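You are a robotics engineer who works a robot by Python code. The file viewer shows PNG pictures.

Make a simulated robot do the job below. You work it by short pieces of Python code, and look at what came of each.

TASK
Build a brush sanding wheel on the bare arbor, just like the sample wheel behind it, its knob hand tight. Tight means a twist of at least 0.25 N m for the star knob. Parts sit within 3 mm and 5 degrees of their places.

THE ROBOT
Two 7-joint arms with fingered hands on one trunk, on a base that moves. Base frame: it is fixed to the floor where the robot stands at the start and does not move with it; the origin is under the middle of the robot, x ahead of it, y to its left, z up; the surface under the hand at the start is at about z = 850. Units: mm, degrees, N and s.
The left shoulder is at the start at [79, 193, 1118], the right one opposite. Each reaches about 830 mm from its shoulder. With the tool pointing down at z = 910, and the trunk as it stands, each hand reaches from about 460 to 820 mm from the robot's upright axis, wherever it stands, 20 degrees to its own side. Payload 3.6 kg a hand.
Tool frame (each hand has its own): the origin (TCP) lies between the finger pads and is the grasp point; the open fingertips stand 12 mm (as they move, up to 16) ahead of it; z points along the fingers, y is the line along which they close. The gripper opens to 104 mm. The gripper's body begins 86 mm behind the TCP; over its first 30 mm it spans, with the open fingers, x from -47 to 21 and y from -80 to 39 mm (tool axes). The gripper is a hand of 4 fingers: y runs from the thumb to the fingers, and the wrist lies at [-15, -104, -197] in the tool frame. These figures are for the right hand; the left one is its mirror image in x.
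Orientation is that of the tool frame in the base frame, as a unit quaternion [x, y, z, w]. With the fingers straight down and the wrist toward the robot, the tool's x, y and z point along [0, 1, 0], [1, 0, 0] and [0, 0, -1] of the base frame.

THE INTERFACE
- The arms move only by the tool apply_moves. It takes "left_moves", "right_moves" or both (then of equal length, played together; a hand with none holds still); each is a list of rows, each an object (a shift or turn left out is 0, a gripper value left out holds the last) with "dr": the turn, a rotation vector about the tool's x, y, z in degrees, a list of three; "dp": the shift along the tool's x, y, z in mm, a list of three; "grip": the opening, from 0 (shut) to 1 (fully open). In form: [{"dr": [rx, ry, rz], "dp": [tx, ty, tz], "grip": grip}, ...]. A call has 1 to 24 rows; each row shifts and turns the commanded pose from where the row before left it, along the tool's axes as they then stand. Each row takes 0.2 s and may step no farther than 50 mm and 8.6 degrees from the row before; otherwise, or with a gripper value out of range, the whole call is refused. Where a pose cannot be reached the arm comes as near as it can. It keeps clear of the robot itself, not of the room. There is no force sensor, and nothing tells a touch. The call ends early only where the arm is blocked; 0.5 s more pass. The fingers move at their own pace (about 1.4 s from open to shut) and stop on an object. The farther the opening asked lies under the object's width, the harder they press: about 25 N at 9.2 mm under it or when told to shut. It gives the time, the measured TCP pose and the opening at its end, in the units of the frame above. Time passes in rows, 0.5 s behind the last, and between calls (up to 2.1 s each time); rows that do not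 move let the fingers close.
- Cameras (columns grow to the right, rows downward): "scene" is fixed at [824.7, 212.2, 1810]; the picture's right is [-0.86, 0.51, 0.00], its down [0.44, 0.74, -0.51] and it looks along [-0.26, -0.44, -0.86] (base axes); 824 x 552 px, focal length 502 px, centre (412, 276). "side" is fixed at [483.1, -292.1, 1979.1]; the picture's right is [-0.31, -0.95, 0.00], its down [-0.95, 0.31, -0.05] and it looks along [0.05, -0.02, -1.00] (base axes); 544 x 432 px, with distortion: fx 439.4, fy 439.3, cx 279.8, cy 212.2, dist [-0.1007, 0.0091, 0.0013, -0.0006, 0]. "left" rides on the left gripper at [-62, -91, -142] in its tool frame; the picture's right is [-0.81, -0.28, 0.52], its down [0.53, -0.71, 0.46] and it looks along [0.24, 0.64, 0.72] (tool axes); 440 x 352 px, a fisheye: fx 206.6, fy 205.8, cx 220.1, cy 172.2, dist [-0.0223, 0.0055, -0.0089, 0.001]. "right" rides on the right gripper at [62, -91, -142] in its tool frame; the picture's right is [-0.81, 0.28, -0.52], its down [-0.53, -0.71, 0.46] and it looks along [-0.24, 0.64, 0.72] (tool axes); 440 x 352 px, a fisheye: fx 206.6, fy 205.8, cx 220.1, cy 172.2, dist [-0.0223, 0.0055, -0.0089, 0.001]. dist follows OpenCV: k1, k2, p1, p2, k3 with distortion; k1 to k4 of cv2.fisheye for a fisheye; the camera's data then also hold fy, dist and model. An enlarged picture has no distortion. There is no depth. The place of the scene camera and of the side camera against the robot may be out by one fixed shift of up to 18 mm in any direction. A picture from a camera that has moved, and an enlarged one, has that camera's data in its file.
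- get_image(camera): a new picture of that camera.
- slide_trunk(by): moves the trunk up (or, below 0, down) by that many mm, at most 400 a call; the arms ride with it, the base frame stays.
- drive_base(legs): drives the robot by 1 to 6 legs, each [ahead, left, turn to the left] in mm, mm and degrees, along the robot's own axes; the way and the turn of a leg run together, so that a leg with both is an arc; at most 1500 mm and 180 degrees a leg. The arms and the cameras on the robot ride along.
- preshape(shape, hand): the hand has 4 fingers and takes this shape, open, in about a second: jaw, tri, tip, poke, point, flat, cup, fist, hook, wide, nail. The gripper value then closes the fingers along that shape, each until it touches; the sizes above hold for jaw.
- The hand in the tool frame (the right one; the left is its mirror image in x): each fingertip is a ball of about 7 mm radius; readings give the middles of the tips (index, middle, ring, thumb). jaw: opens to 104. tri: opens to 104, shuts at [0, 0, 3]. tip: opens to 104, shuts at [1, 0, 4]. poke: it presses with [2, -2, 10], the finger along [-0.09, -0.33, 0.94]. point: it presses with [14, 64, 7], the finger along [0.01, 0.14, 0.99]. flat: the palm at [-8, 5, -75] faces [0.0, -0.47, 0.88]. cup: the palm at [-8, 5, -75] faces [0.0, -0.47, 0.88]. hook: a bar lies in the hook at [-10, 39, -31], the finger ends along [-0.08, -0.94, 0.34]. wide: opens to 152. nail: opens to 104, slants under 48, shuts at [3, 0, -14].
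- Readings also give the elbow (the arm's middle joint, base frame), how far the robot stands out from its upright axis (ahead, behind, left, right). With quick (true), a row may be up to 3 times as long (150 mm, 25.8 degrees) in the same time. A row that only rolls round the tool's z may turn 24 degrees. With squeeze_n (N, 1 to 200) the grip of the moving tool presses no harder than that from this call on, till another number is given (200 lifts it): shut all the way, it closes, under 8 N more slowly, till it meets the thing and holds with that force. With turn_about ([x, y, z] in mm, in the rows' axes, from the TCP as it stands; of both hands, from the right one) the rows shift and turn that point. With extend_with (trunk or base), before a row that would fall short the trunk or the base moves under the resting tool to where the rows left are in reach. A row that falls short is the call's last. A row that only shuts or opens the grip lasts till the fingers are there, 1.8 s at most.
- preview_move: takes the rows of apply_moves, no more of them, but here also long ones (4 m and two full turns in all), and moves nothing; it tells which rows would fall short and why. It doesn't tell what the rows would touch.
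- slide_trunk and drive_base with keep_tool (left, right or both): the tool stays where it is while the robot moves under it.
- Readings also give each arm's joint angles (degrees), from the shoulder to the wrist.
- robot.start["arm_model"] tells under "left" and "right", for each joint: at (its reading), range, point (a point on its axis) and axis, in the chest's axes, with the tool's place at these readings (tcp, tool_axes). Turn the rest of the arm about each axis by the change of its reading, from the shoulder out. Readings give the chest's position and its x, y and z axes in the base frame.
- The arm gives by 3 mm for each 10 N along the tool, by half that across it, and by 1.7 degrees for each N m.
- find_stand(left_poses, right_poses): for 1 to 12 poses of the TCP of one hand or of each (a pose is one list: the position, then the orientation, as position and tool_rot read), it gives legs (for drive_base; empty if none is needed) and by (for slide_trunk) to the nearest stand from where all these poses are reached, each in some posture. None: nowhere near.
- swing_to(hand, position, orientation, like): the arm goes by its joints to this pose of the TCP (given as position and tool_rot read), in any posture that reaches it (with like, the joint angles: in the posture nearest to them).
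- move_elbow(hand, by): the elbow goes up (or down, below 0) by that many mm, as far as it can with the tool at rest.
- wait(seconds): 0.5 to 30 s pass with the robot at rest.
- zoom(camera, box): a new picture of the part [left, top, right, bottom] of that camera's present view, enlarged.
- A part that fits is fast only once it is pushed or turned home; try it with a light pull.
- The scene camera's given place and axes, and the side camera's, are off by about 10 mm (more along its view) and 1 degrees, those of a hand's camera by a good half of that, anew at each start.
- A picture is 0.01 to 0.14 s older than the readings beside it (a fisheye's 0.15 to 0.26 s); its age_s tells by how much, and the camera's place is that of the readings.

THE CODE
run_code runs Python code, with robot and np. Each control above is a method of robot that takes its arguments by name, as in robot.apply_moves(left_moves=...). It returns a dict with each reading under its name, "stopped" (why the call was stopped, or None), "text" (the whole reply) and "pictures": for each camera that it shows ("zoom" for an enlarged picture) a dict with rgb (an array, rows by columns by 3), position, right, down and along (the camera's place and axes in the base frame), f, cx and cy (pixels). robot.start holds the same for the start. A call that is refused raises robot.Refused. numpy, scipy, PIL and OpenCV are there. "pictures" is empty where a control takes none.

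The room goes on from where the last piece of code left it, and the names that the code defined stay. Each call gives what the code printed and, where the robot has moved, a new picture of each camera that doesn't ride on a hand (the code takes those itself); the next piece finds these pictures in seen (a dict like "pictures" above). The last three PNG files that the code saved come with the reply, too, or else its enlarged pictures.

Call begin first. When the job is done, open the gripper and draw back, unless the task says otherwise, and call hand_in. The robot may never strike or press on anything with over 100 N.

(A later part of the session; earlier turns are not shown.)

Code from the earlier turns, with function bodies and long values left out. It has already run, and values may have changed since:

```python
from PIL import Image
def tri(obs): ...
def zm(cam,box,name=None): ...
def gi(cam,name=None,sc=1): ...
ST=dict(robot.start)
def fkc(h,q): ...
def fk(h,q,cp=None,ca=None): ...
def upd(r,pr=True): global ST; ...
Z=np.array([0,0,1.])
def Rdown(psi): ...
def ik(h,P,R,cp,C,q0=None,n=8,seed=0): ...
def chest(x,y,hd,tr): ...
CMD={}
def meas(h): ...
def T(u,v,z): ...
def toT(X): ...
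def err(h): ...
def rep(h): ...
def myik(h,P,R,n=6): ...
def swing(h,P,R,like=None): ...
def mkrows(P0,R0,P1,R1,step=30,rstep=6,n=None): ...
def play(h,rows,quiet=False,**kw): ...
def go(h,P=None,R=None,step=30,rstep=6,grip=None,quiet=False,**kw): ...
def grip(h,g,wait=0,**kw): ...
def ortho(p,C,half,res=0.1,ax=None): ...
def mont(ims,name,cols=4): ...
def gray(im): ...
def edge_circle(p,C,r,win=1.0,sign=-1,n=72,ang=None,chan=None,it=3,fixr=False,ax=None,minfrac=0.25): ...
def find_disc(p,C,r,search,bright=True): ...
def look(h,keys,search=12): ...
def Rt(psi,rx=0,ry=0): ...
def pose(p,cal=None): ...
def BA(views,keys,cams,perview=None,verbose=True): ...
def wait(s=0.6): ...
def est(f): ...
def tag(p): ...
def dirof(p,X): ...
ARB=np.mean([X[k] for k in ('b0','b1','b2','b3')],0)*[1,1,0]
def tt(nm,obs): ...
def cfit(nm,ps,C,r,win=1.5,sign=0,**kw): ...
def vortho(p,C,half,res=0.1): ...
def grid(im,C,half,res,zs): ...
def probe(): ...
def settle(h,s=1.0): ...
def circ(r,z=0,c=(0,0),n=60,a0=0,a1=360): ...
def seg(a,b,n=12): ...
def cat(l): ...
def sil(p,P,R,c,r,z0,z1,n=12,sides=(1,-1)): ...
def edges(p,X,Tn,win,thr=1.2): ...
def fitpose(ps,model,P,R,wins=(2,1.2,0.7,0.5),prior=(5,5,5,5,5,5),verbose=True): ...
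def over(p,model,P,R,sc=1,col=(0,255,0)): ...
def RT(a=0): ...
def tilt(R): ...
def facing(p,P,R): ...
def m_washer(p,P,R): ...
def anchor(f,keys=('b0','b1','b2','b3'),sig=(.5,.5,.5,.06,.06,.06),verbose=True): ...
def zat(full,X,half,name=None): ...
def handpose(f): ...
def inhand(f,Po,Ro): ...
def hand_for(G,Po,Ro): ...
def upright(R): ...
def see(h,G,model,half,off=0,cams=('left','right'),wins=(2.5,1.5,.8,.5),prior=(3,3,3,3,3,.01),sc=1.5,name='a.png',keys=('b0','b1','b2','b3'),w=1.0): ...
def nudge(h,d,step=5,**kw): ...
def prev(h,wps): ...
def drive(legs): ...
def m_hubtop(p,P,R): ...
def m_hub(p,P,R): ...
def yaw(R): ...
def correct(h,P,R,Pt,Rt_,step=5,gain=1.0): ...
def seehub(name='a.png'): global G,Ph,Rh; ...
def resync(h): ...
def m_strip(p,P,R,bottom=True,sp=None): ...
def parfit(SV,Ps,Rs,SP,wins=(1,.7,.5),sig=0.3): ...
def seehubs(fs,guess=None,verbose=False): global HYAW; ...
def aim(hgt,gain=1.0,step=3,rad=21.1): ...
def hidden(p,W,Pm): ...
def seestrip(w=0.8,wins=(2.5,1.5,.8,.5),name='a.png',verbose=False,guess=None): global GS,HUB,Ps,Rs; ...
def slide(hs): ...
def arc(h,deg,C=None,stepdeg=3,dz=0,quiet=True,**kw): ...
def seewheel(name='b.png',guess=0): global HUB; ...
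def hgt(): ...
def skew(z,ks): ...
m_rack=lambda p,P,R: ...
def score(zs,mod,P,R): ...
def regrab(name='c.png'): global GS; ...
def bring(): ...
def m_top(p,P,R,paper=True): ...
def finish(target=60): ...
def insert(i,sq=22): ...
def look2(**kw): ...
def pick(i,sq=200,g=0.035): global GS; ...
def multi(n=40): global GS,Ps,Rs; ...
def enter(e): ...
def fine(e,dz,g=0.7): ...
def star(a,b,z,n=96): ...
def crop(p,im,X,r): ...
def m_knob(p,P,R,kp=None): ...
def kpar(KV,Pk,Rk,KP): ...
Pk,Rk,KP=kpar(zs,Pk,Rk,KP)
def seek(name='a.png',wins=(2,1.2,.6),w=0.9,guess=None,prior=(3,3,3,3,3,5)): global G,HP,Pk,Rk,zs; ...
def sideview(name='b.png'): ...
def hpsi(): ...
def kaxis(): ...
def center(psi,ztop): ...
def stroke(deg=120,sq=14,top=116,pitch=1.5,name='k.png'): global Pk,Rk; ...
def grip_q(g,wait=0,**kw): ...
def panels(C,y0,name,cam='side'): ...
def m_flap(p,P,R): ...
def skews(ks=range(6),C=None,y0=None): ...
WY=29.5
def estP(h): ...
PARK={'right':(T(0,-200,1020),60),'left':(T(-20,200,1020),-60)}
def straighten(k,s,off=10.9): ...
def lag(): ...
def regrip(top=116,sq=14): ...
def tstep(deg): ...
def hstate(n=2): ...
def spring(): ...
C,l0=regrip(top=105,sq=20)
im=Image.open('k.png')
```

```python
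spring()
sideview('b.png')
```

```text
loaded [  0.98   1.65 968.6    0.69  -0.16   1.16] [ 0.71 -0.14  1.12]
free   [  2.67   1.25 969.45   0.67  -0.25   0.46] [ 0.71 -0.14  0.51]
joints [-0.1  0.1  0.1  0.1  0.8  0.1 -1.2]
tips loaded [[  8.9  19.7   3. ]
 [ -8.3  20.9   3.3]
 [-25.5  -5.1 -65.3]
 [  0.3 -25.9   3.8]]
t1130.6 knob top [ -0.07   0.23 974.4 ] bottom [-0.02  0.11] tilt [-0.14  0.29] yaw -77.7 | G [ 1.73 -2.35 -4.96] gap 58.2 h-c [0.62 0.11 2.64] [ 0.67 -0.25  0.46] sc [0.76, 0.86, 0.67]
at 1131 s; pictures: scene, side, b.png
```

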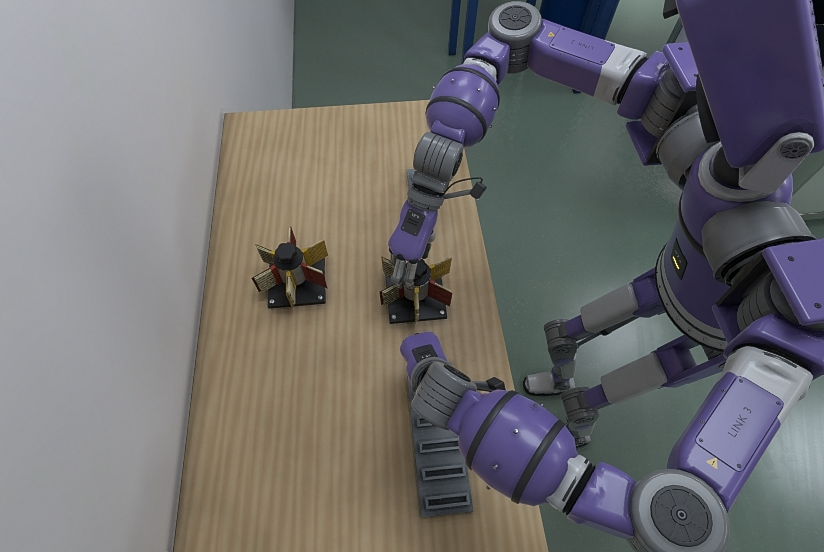

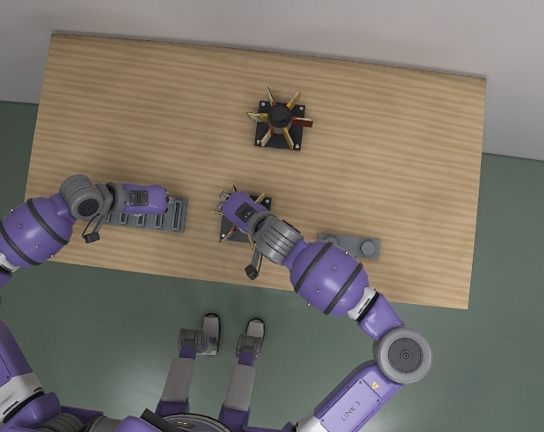

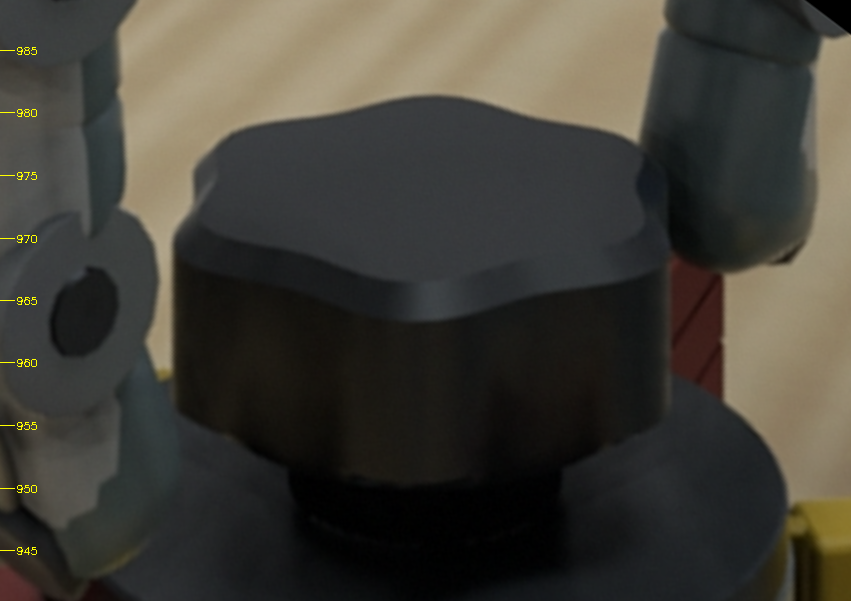

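```python
resync('right')
nudge('right',[0,0,60],20)
go('right',PARK['right'][0],Rt(PARK['right'][1]))
wait(0.8)
zs_=panels(T(0,0.1,944.5),WY,'a.png')
print(skews())
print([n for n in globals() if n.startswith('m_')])
zat(gi('side'),T(0,0,945),100,'c.png')
```

```text
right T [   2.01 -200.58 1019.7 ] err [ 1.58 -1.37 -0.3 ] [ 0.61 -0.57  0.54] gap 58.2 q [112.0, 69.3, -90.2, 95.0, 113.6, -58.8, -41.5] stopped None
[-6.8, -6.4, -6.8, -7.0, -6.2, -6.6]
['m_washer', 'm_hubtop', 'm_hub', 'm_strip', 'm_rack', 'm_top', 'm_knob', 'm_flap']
at 1135 s; pictures: scene, side, a.png, c.png
```

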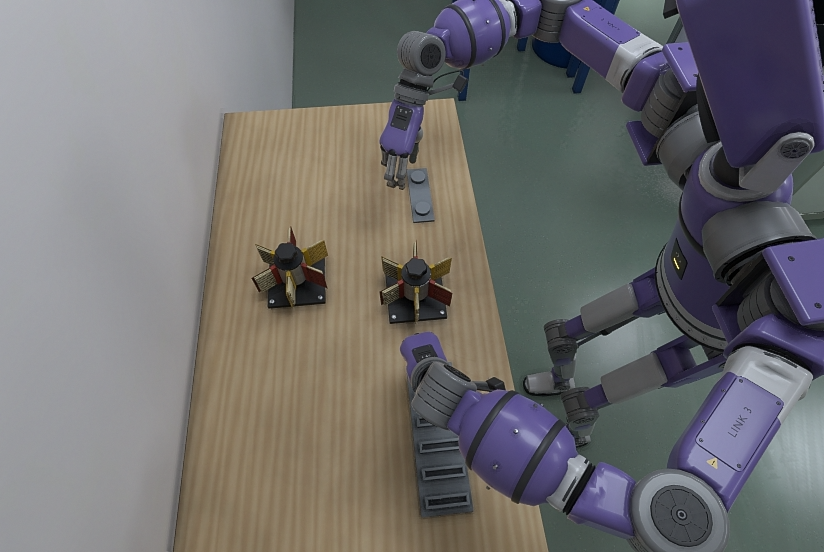

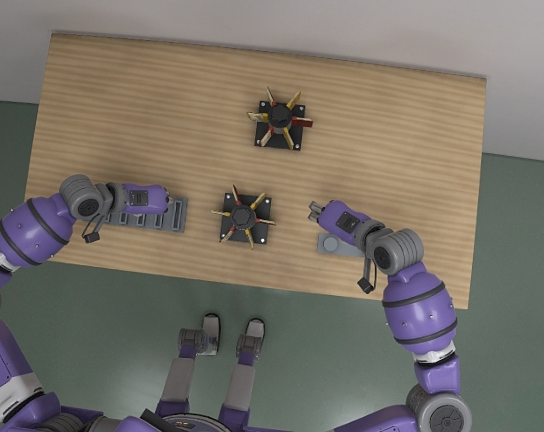

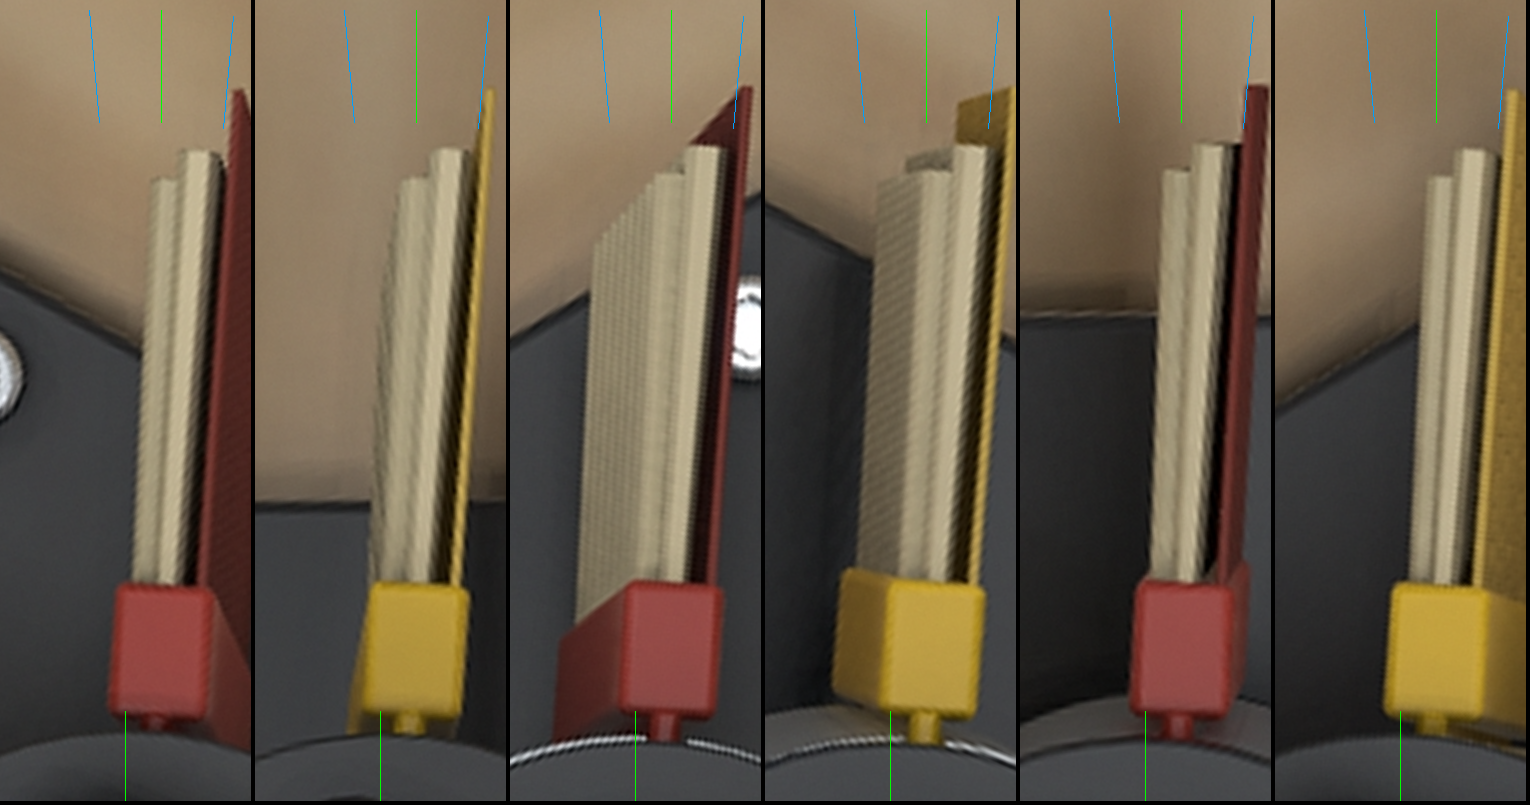

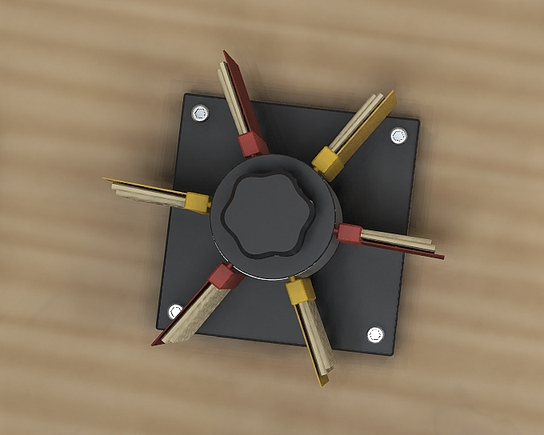

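```python
def wheelyaw(y0,C=None):
    """yaw of the hub from the necks' and spines' places, seen from above"""
    out=[]
    for y in np.arange(y0-1.5,y0+1.51,0.5): out.append((round(y,1),skews(y0=y)))
    return out
WY=24.8
print(skews()); zs_=panels(T(0,0.1,944.5),WY,'a.png')
go('right',T(0,0,1020),Rt(72))
sc=seek(name='k.png',guess=(Pk,Rk),prior=(1,1,2,1,1,6),wins=(3,2,1,.5))
```

```text
[0.4, 0.8, 0.4, -0.4, 1.0, 0.4]
right T [   0.87   -0.44 1019.2 ] err [ 0.61 -0.77 -0.8 ] [ 0.17 -0.19  0.25] gap 58.2 q [116.5, 45.6, -95.9, 99.9, 105.5, -51.1, -23.1] stopped None
t1137.7 knob top [ -0.04   0.18 974.34] bottom [ 0.08 -0.02] tilt [-0.29  0.47] yaw -78.0 | G [ 1.87  0.47 45.32] gap 58.2 h-c [ 1.34 -1.07 -0.33] [ 0.13 -0.41  0.32] sc [0.8, 0.93, 0.61]
at 1138 s; pictures: scene, side, a.png
```

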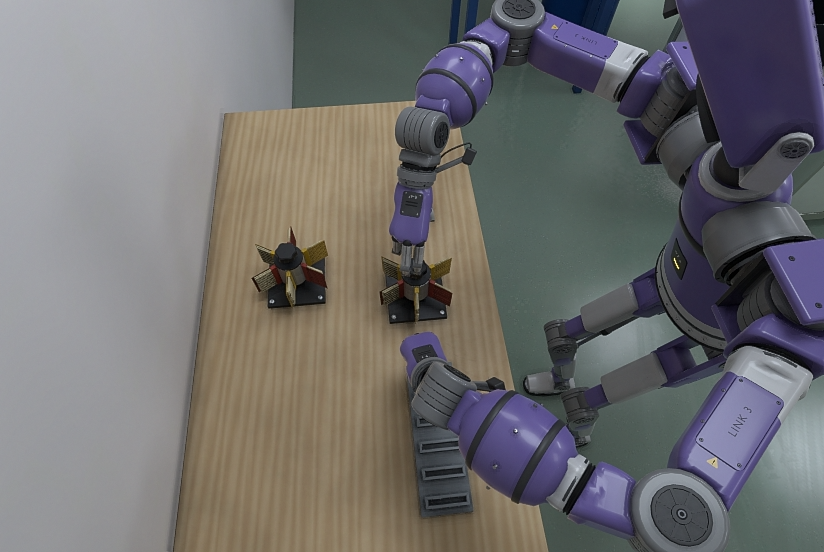

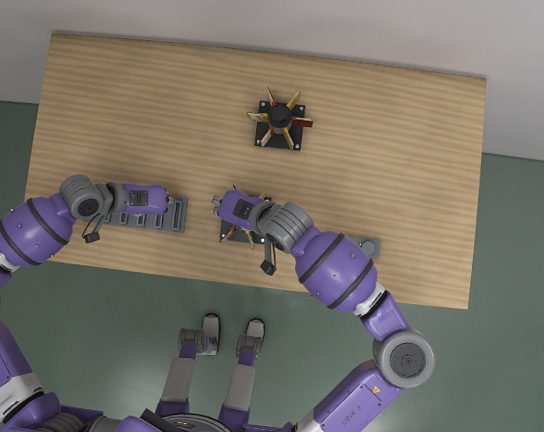

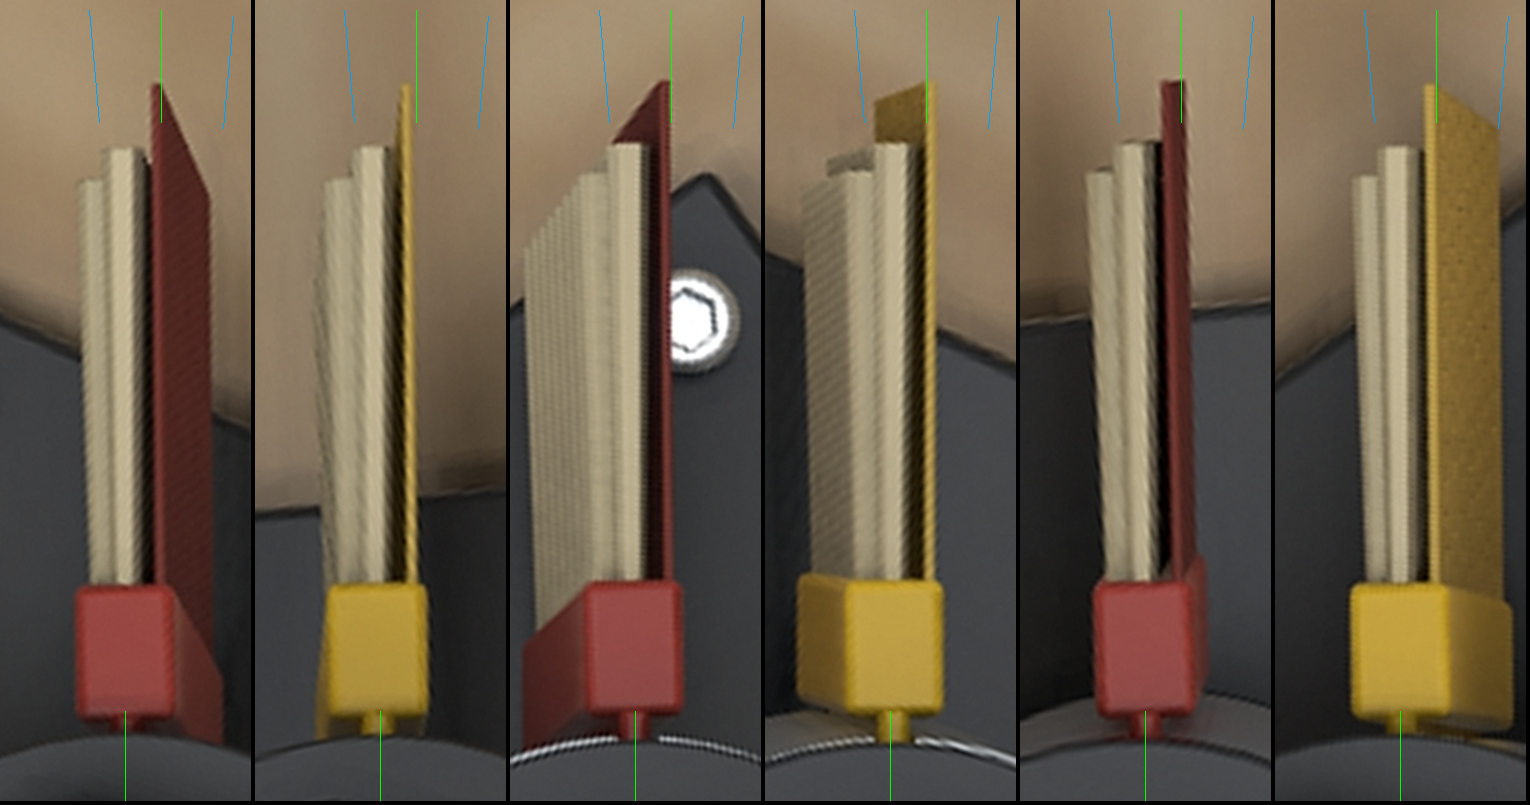

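```python
off=CMD['right'][0]-HP[0]
go('right',ARB+990*Z+off,step=10,quiet=True)
go('right',ARB+(974.4-5.3)*Z+off,step=6,quiet=True)
sc=seek(name='k.png',guess=(Pk,Rk),prior=(1,1,2,1,1,6),wins=(3,2,1,.5))
C,l0=regrip(top=72,sq=25)
sc=seek(name='k.png',guess=(Pk,Rk),prior=(1,1,2,1,1,6),wins=(3,2,1,.5))
for i in range(4):
    y0=yaw(Rk); arc('right',-12,C=C,stepdeg=6,dz=-0.05)
    sc=seek(name='k.png',guess=(Pk,RT(y0-6)),prior=(1,1,2,1,1,6),wins=(3,2,1,.5))
    t=(y0-yaw(Rk)+180)%360-180
    print(f'  psi {hpsi():.1f} knob {t:.1f} lag {lag().round(2)} gap {ST["right_finger_gap"]} {ST["stopped"]}')
    if i>0 and t<2 or lag()[2]>1.7: break
im=Image.open('k.png'); im.resize((im.width*2//3,im.height*2//3)).save('c.png')
spring()
```

```text
t1140.8 knob top [ -0.17   0.17 974.32] bottom [-0.26  0.06] tilt [0.22 0.26] yaw -77.8 | G [-0.16 -0.61 -4.39] gap 58.2 h-c [ 1.24 -0.24  0.5 ] [ 0.12 -0.44  0.24] sc [0.7, 0.83, 0.52]
open lag [ 0.2  -0.45  0.06] psi 72.2
closed lag [ 0.2  -0.45  0.06] gap 28.4
t1145.8 knob top [ -0.21   0.24 974.35] bottom [-0.23  0.11] tilt [0.05 0.29] yaw -77.6 | G [-0.21 -0.4  -5.69] gap 28.4 h-c [ 0.8  -0.11  0.15] [ 0.13 -0.45  0.05] sc [0.68, 0.72, 0.47]
t1147.6 knob top [ -0.21   0.21 974.28] bottom [-0.32  0.05] tilt [0.26 0.38] yaw -78.1 | G [-1.53 -0.72 -6.05] gap 26.7 h-c [-0.37  0.7  -0.22] [ 0.36 -0.12  0.75] sc [0.68, 0.67, 0.54]
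  psi 60.2 knob 0.5 lag [ 0.31 -0.16  0.77] gap 26.7 None
t1149.4 knob top [ -0.24   0.33 974.52] bottom [-0.28  0.19] tilt [0.1  0.32] yaw -88.3 | G [-2.36 -0.89 -5.9 ] gap 27.3 h-c [-0.85  1.63  0.23] [ 0.55 -0.39  1.14] sc [0.68, 0.57, 0.61]
  psi 48.2 knob 10.2 lag [ 0.57 -0.38  1.17] gap 27.3 None
t1151.3 knob top [ -0.15   0.44 974.52] bottom [-0.11  0.32] tilt [-0.1   0.28] yaw -97.3 | G [-3.08 -0.95 -5.93] gap 26.8 h-c [-0.94  2.54  0.26] [ 0.63 -0.3   1.37] sc [0.69, 0.62, 0.63]
  psi 36.2 knob 9.0 lag [ 0.68 -0.26  1.43] gap 26.8 None
t1152.9 knob top [ -0.14   0.43 974.26] bottom [-0.06  0.35] tilt [-0.19  0.2 ] yaw -106.4 | G [-4.06 -0.97 -5.32] gap 27.0 h-c [-0.92  3.66  0.69] [ 0.73 -0.48  1.47] sc [0.81, 0.3, 0.65]
  psi 24.2 knob 9.1 lag [ 0.81 -0.49  1.49] gap 27.0 None
loaded [ -1.01   4.6  969.     0.73  -0.48   1.47] [ 0.81 -0.49  1.49]
free   [  0.22  -0.08 969.08   0.49  -0.3    0.24] [ 0.48 -0.33  0.27]
joints [ 0.   0.  -0.2  0.1  0.2  0.9 -0.8]
tips loaded [[  8.1  19.4   2.7]
 [ -8.9  23.    4.8]
 [-25.   -4.  -64.5]
 [ -1.2 -25.    3.6]]
t1155.3 knob top [ -0.11  -0.02 973.85] bottom [-0.1  -0.19] tilt [-0.03  0.4 ] yaw -105.6 | G [ 0.23 -0.25 -4.76] gap 59.0 h-c [ 0.31 -1.02  0.77] [ 0.49 -0.3   0.24] sc [0.88, 0.56, 0.91]
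at 1155 s; pictures: scene, side, c.png
```

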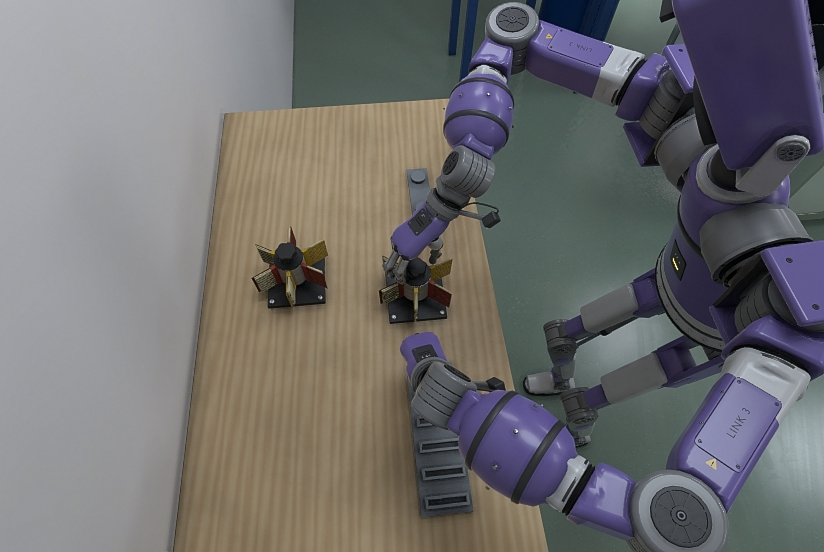

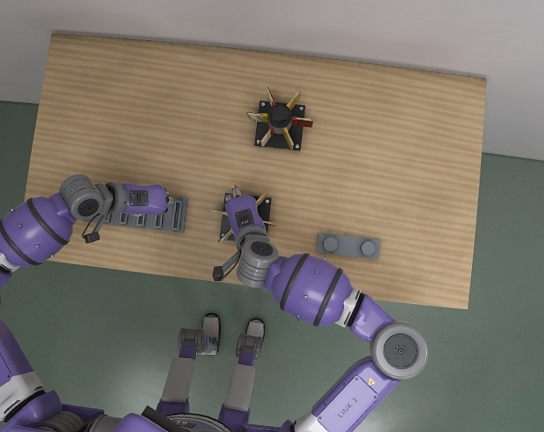

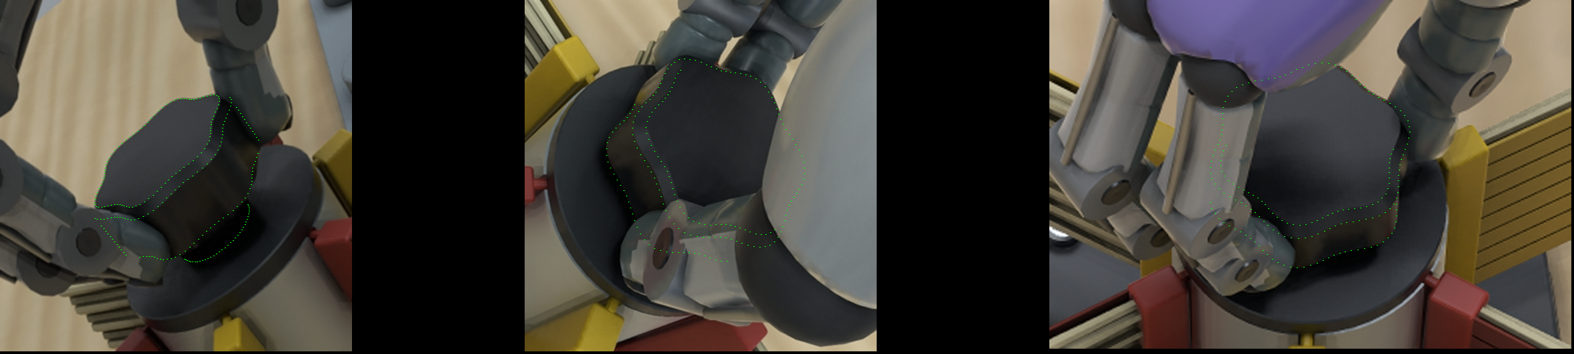

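```python
resync('right')
nudge('right',[0,0,60],20)
go('right',PARK['right'][0],Rt(PARK['right'][1]))
wait(0.8)
for y in (24.8,23,22,21,20): print(y,skews(y0=y))
zs_=panels(T(0,0.1,944.5),22,'a.png')
sideview('b.png')
zat(gi('side'),T(125,-30,945),230,'c.png')
```

```text
right T [   1.24 -202.25 1017.2 ] err [ 0.18 -2.57 -2.8 ] [ 0.77 -0.27  0.54] gap 59.0 q [114.2, 69.2, -92.5, 94.8, 114.6, -58.5, -41.7] stopped None
24.8 [-2.6, -2.4, -2.8, -3.6, -2.2, -2.6]
23 [0.2, 0.4, 0.2, -0.8, 0.6, -0.2]
22 [1.6, 2.0, 1.8, 0.6, 2.0, 1.6]
21 [3.2, 3.6, 3.2, 2.2, 3.6, 3.0]
20 [4.6, 5.0, 4.6, 3.8, 5.2, 4.6]
at 1160 s; pictures: scene, side, a.png, b.png, c.png
```

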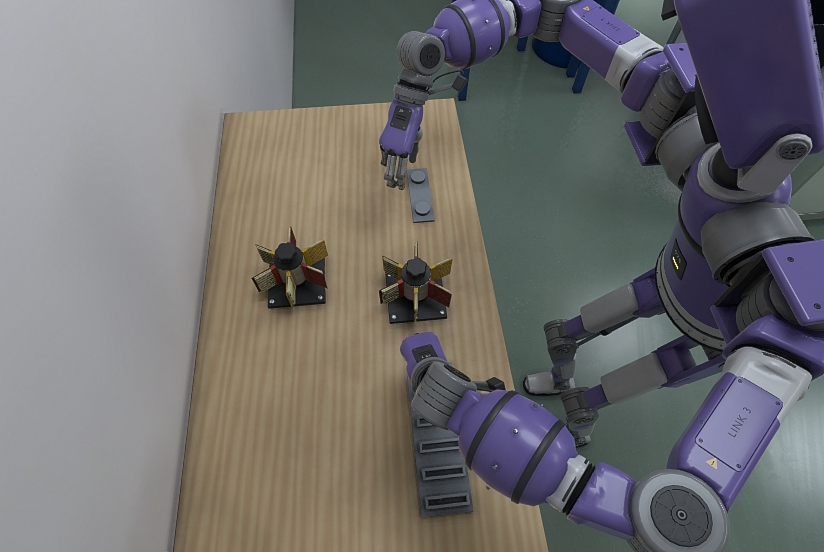

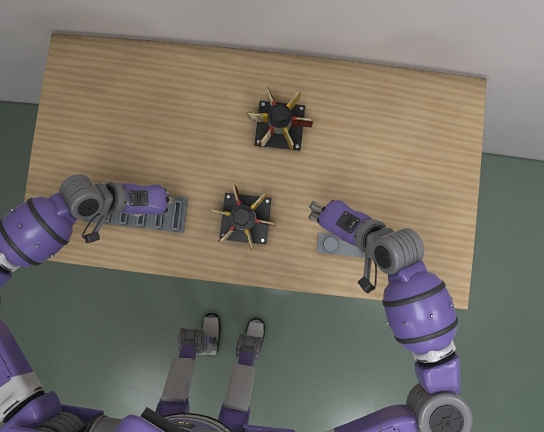

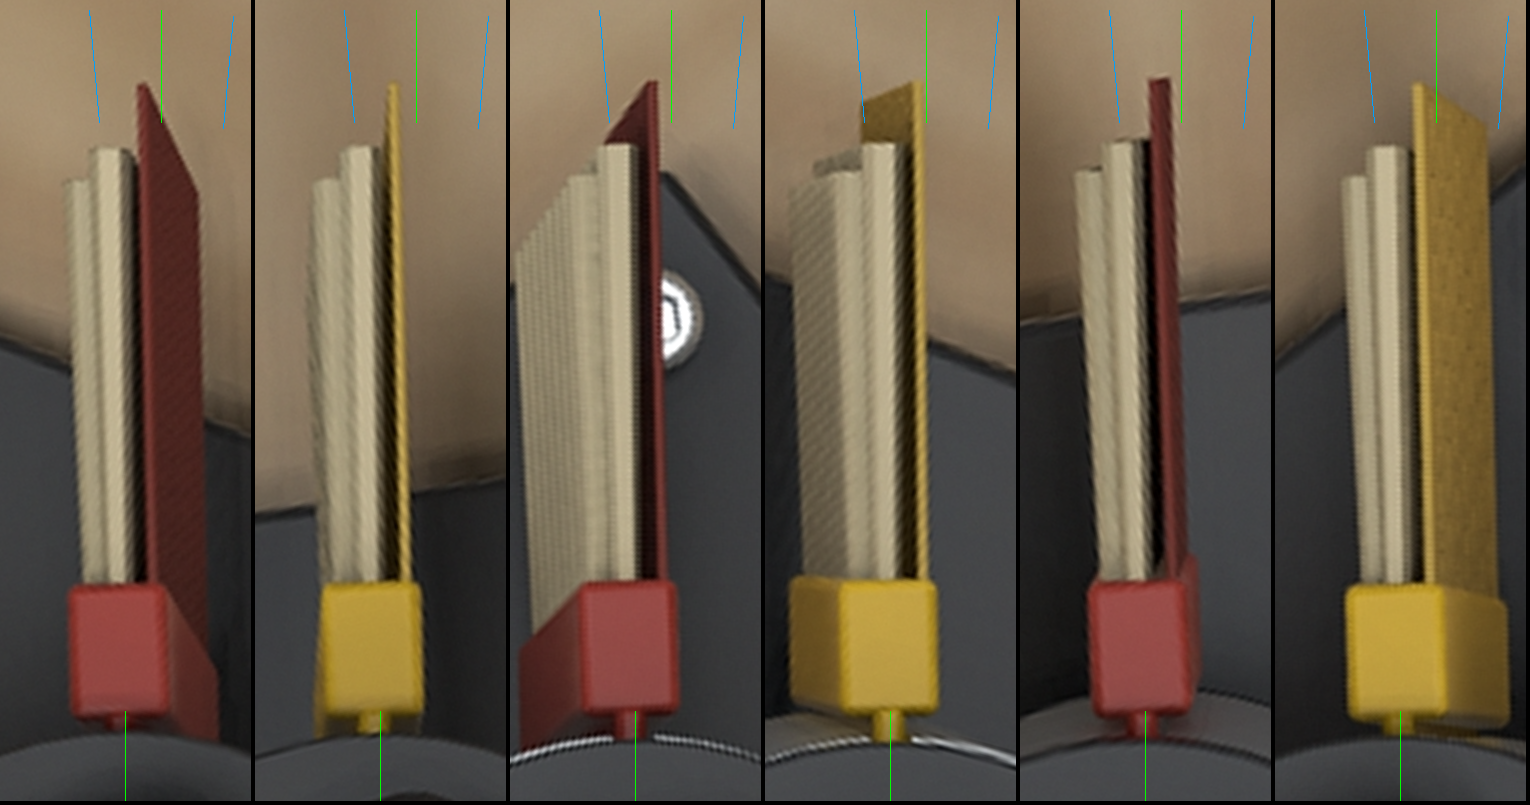

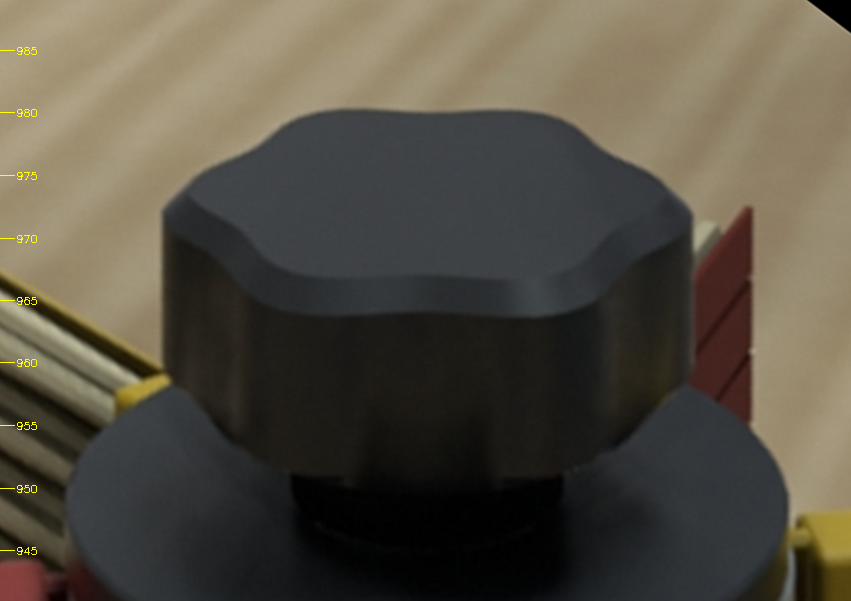

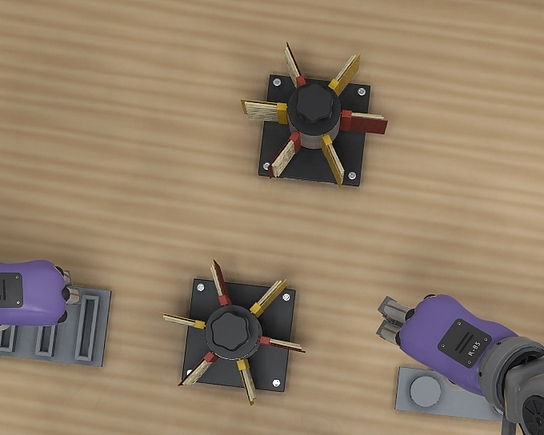

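```python
WY=23.0
def onknob(psi):
    resync('right')
    go('right',T(0,0,1020),Rt(psi),quiet=True)
    seek(name='k.png',guess=(Pk,Rk),prior=(1,1,2,1,1,6),wins=(3,2,1,.5))
    off=CMD['right'][0]-HP[0]
    go('right',ARB+990*Z+off,step=10,quiet=True)
    go('right',ARB+(974.4-5.3)*Z+off,step=6,quiet=True)
    seek(name='k.png',guess=(Pk,Rk),prior=(1,1,2,1,1,6),wins=(3,2,1,.5))
onknob(44)
C,l0=regrip(top=44,sq=25)
for i in range(4):
    y0=yaw(Rk); arc('right',20,C=C,stepdeg=4,dz=0.07)
    sc=seek(name='k.png',guess=(Pk,RT(y0+(8 if i==0 else 20))),prior=(1,1,2,1,1,8),wins=(3,2,1,.5))
    t=(yaw(Rk)-y0+180)%360-180
    print(f'  psi {hpsi():.1f} knob +{t:.1f} lag {lag().round(2)} gap {ST["right_finger_gap"]} {ST["stopped"]}')
    if lag()[2]<-1.8: break
im=Image.open('k.png'); im.resize((im.width*2//3,im.height*2//3)).save('c.png')
spring()
```

```text
t1164.0 knob top [ -0.14   0.28 974.01] bottom [-0.2   0.15] tilt [0.14 0.32] yaw -105.7 | G [-2.65 -0.71 44.9 ] gap 59.0 h-c [-1.54  2.51 -1.09] [ 0.16 -0.16  0.16] sc [0.85, 0.8, 0.63]
t1167.8 knob top [ -0.16   0.27 974.06] bottom [-0.29  0.17] tilt [0.32 0.25] yaw -105.9 | G [ 0.61  0.13 -3.04] gap 59.0 h-c [-1.36  2.27  0.83] [ 0.17 -0.15  0.17] sc [0.77, 0.9, 0.78]
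open lag [ 0.19 -0.13 -0.04] psi 44.1
closed lag [ 0.19 -0.13  0.12] gap 30.1
t1174.6 knob top [  0.02   0.38 973.81] bottom [-0.03  0.29] tilt [0.11 0.2 ] yaw -104.3 | G [ 2.93 -0.09 -5.25] gap 28.0 h-c [0.97 1.23 1.58] [ 0.06 -0.44 -0.5 ] sc [0.64, 0.74, 0.55]
  psi 64.1 knob +1.5 lag [ 0.06 -0.41 -0.5 ] gap 28.0 None
t1176.9 knob top [ -0.09   0.32 973.92] bottom [-0.04  0.3 ] tilt [-0.12  0.04] yaw -81.9 | G [ 1.93 -0.04 -5.45] gap 28.0 h-c [0.33 2.23 1.42] [ 0.39 -0.4  -0.34] sc [0.67, 0.74, 0.35]
  psi 84.1 knob +22.4 lag [ 0.38 -0.34 -0.27] gap 28.0 None
t1179.0 knob top [ -0.18   0.26 974.16] bottom [-0.23  0.25] tilt [0.12 0.02] yaw -57.4 | G [ 1.59 -0.47 -5.1 ] gap 28.6 h-c [-0.08  3.24  1.94] [ 0.52 -0.03 -0.13] sc [0.53, 0.76, 0.41]
  psi 104.1 knob +24.5 lag [ 0.58  0.06 -0.08] gap 28.6 None
t1181.4 knob top [ -0.22  -0.08 973.78] bottom [-0.14 -0.1 ] tilt [-0.18  0.05] yaw -40.5 | G [ 2.88 -0.31 -5.35] gap 27.8 h-c [0.88 4.09 1.26] [ 0.45 -0.4   0.17] sc [0.47, 0.76, 0.45]
  psi 124.1 knob +16.9 lag [ 0.49 -0.31  0.11] gap 27.8 None
loaded [  1.93   1.93 968.88   0.46  -0.39   0.13] [ 0.49 -0.31  0.11]
free   [  1.66   0.86 969.04   0.4   -0.4    0.37] [ 0.38 -0.43  0.34]
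joints [0.  0.  0.1 0.1 0.  0.3 0.3]
tips loaded [[  8.3  23.3   3.1]
 [ -9.2  20.2   3.7]
 [-25.5  -4.2 -65.9]
 [  0.1 -24.1   3. ]]
t1183.8 knob top [ -0.17  -0.13 973.98] bottom [ 0.09 -0.15] tilt [-0.62  0.05] yaw -40.8 | G [ 2.11  0.34 -5.53] gap 59.5 h-c [0.66 3.07 1.27] [ 0.39 -0.42  0.4 ] sc [0.59, 0.86, 0.43]
at 1184 s; pictures: scene, side, c.png
```

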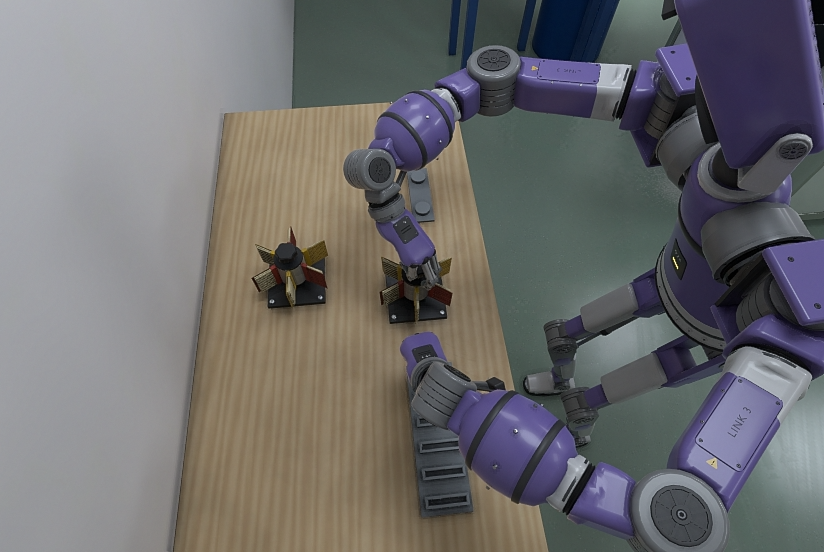

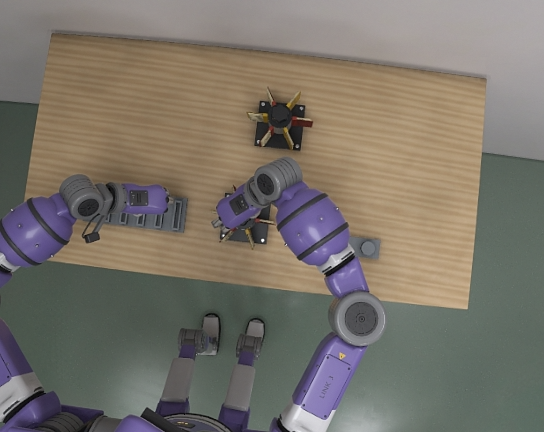

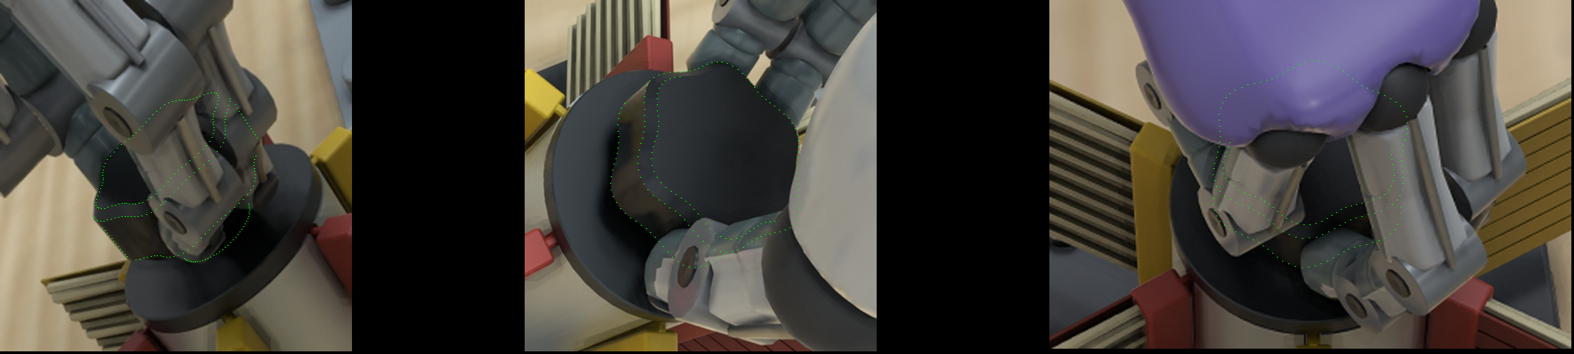

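```python
C,l0=regrip(top=45,sq=16)
y0=yaw(Rk); d=min(80,127-hpsi()); arc('right',d,C=C,stepdeg=5,dz=1.5*d/360)
sc=seek(name='k.png',guess=(Pk,RT(y0+d-5)),prior=(1,1,2,1,1,8),wins=(3,2,1,.5))
spring()
go('right',CMD['right'][0],Rt(90),quiet=True)
resync('right'); nudge('right',[0,0,60],20)
go('right',PARK['right'][0],Rt(PARK['right'][1]))
wait(0.8)
def wy(y0):
    for i in range(3):
        s=skews(y0=y0); y0=y0+(np.mean(s)-0.2)/1.5
    return round(float(y0),1),skews(y0=y0)
WY,s=wy(26); print(WY,s)
zs_=panels(T(0,0.1,944.5),WY,'a.png')
r=upd(robot.preshape(shape='tip',hand='right'),False); print(ST['right_fingertips'],ST['right_finger_gap'])
```

```text
open lag [ 0.17 -0.38  0.57] psi 49.2
closed lag [ 0.01 -0.41  0.42] gap 31.9
t1194.2 knob top [ -0.15   0.07 974.36] bottom [ 0.08 -0.1 ] tilt [-0.56  0.42] yaw 31.1 | G [ 0.35 -0.4  -5.32] gap 26.3 h-c [0.35 3.64 1.32] [ 0.44 -0.2   0.27] sc [0.62, 0.66, 0.41]
loaded [ -0.09   0.67 968.99   0.45  -0.2    0.27] [ 0.48 -0.18  0.22]
free   [ -0.23  -0.32 968.9    0.35  -0.19   0.35] [ 0.37 -0.19  0.44]
joints [-0.1  0.   0.1 -0.1  0.2  0.  -0.1]
tips loaded [[  9.2  18.5   4.2]
 [ -8.9  20.7   4.1]
 [-25.2  -2.9 -65.7]
 [ -1.3 -21.9   2.9]]
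t1196.7 knob top [ -0.23  -0.   974.36] bottom [-0.12 -0.11] tilt [-0.26  0.27] yaw 31.4 | G [-0.2   0.28 -5.47] gap 57.3 h-c [0.25 2.69 1.15] [ 0.35 -0.19  0.36] sc [0.57, 0.8, 0.44]
right T [  -0.04 -200.2  1017.7 ] err [-0.12 -0.17 -2.3 ] [ 0.45 -0.62  0.19] gap 57.3 q [114.8, 69.7, -94.0, 96.0, 114.1, -57.2, -41.0] stopped None
25.4 [0.2, 0.6, 0.2, -0.6, 0.8, 0.0]
[[0.8, 56.5, 2.8], [-9.4, -4.3, -42.7], [-26.1, -6.8, -55.6], [-1.0, -58.7, 1.8]] 101.9
at 1204 s; pictures: scene, side, a.png
```

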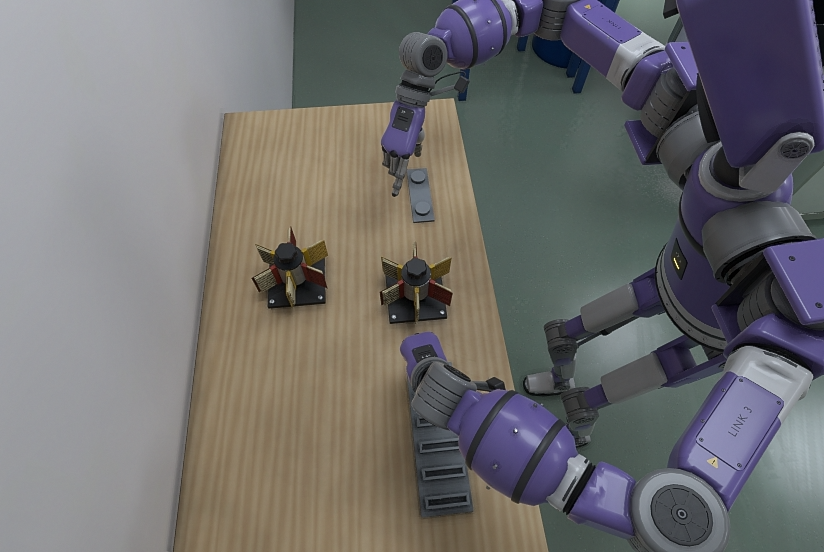

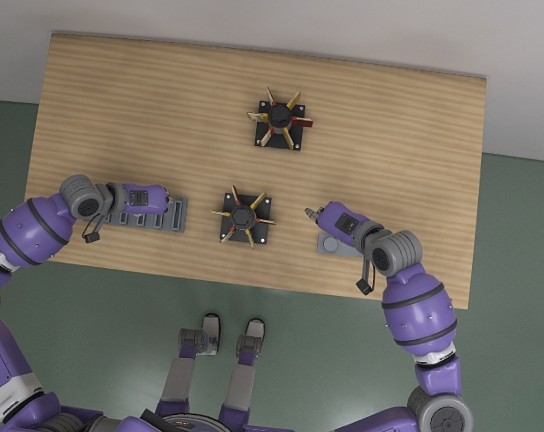

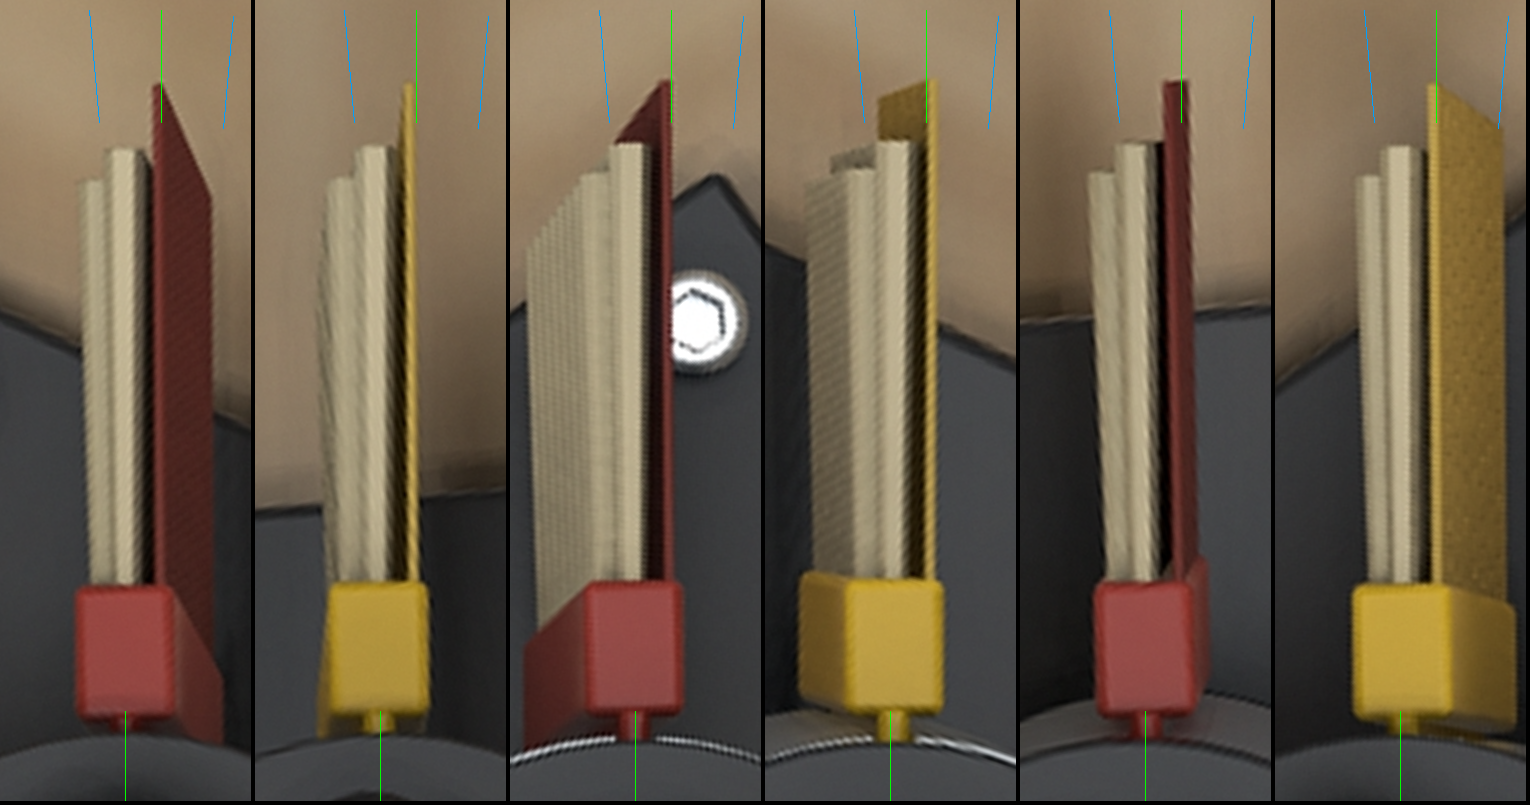

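```python
resync('right')
psi=WY+30
go('right',T(0,0,1010),Rt(psi),grip=0.70)
wait(1.0)
seek(name='k.png',guess=(Pk,Rk),prior=(1,1,2,1,1,6),wins=(3,2,1,.5))
print(ST['right_fingertips'],ST['right_finger_gap'],toT(HP[0]))
off=CMD['right'][0]-HP[0]
go('right',ARB+965*Z+off,step=8); wait(0.9)
seek(name='k.png',guess=(Pk,Rk),prior=(1,1,2,1,1,6),wins=(3,2,1,.5)); print(toT(HP[0]))
z=zat(anchor(tag(gi('left')),('b2',),verbose=False),T(0,0,980),65)
Image.fromarray(grid(vortho(z,T(0,0,980),(60,48),0.14),T(0,0,980),0,0.14,range(935,1030,5))).save('b.png')
zat(gi('scene'),T(0,0,975),70,'c.png')
```

```text
right T [   1.92   -0.07 1011.6 ] err [ 1.71 -0.87  1.6 ] [0.06 0.1  0.38] gap 68.6 q [120.3, 47.0, -101.5, 107.2, 89.6, -45.6, 5.6] stopped None
t1208.5 knob top [ -0.1    0.38 974.64] bottom [-0.07  0.21] tilt [-0.06  0.4 ] yaw 31.5 | G [ 1.54 -0.14 37.74] gap 73.3 h-c [ 1.21 -0.49  2.38] [ 0.13 -0.13 -0.01] sc [0.79, 0.92, 0.79]
[[0.2, 43.9, 4.2], [-9.2, -3.6, -46.9], [-24.8, -6.4, -54.7], [0.3, -43.7, 2.2]] 73.3 [   1.21   -0.49 1012.38]
right T [ -0.37   1.3  964.4 ] err [1.1  0.38 1.78] [ 0.3  -0.17 -0.03] gap 73.3 q [114.9, 46.5, -103.2, 106.9, 82.9, -41.2, 8.0] stopped None
t1211.9 knob top [ -0.31   0.02 974.4 ] bottom [-0.32 -0.15] tilt [0.03 0.4 ] yaw 31.1 | G [-0.49 -0.01 -9.87] gap 73.3 h-c [ 0.51 -0.14  1.91] [ 0.17 -0.16 -0.02] sc [0.83, 0.8, 0.65]
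[ -0.7    0.35 964.53]
at 1212 s; pictures: scene, side, b.png, c.png
```

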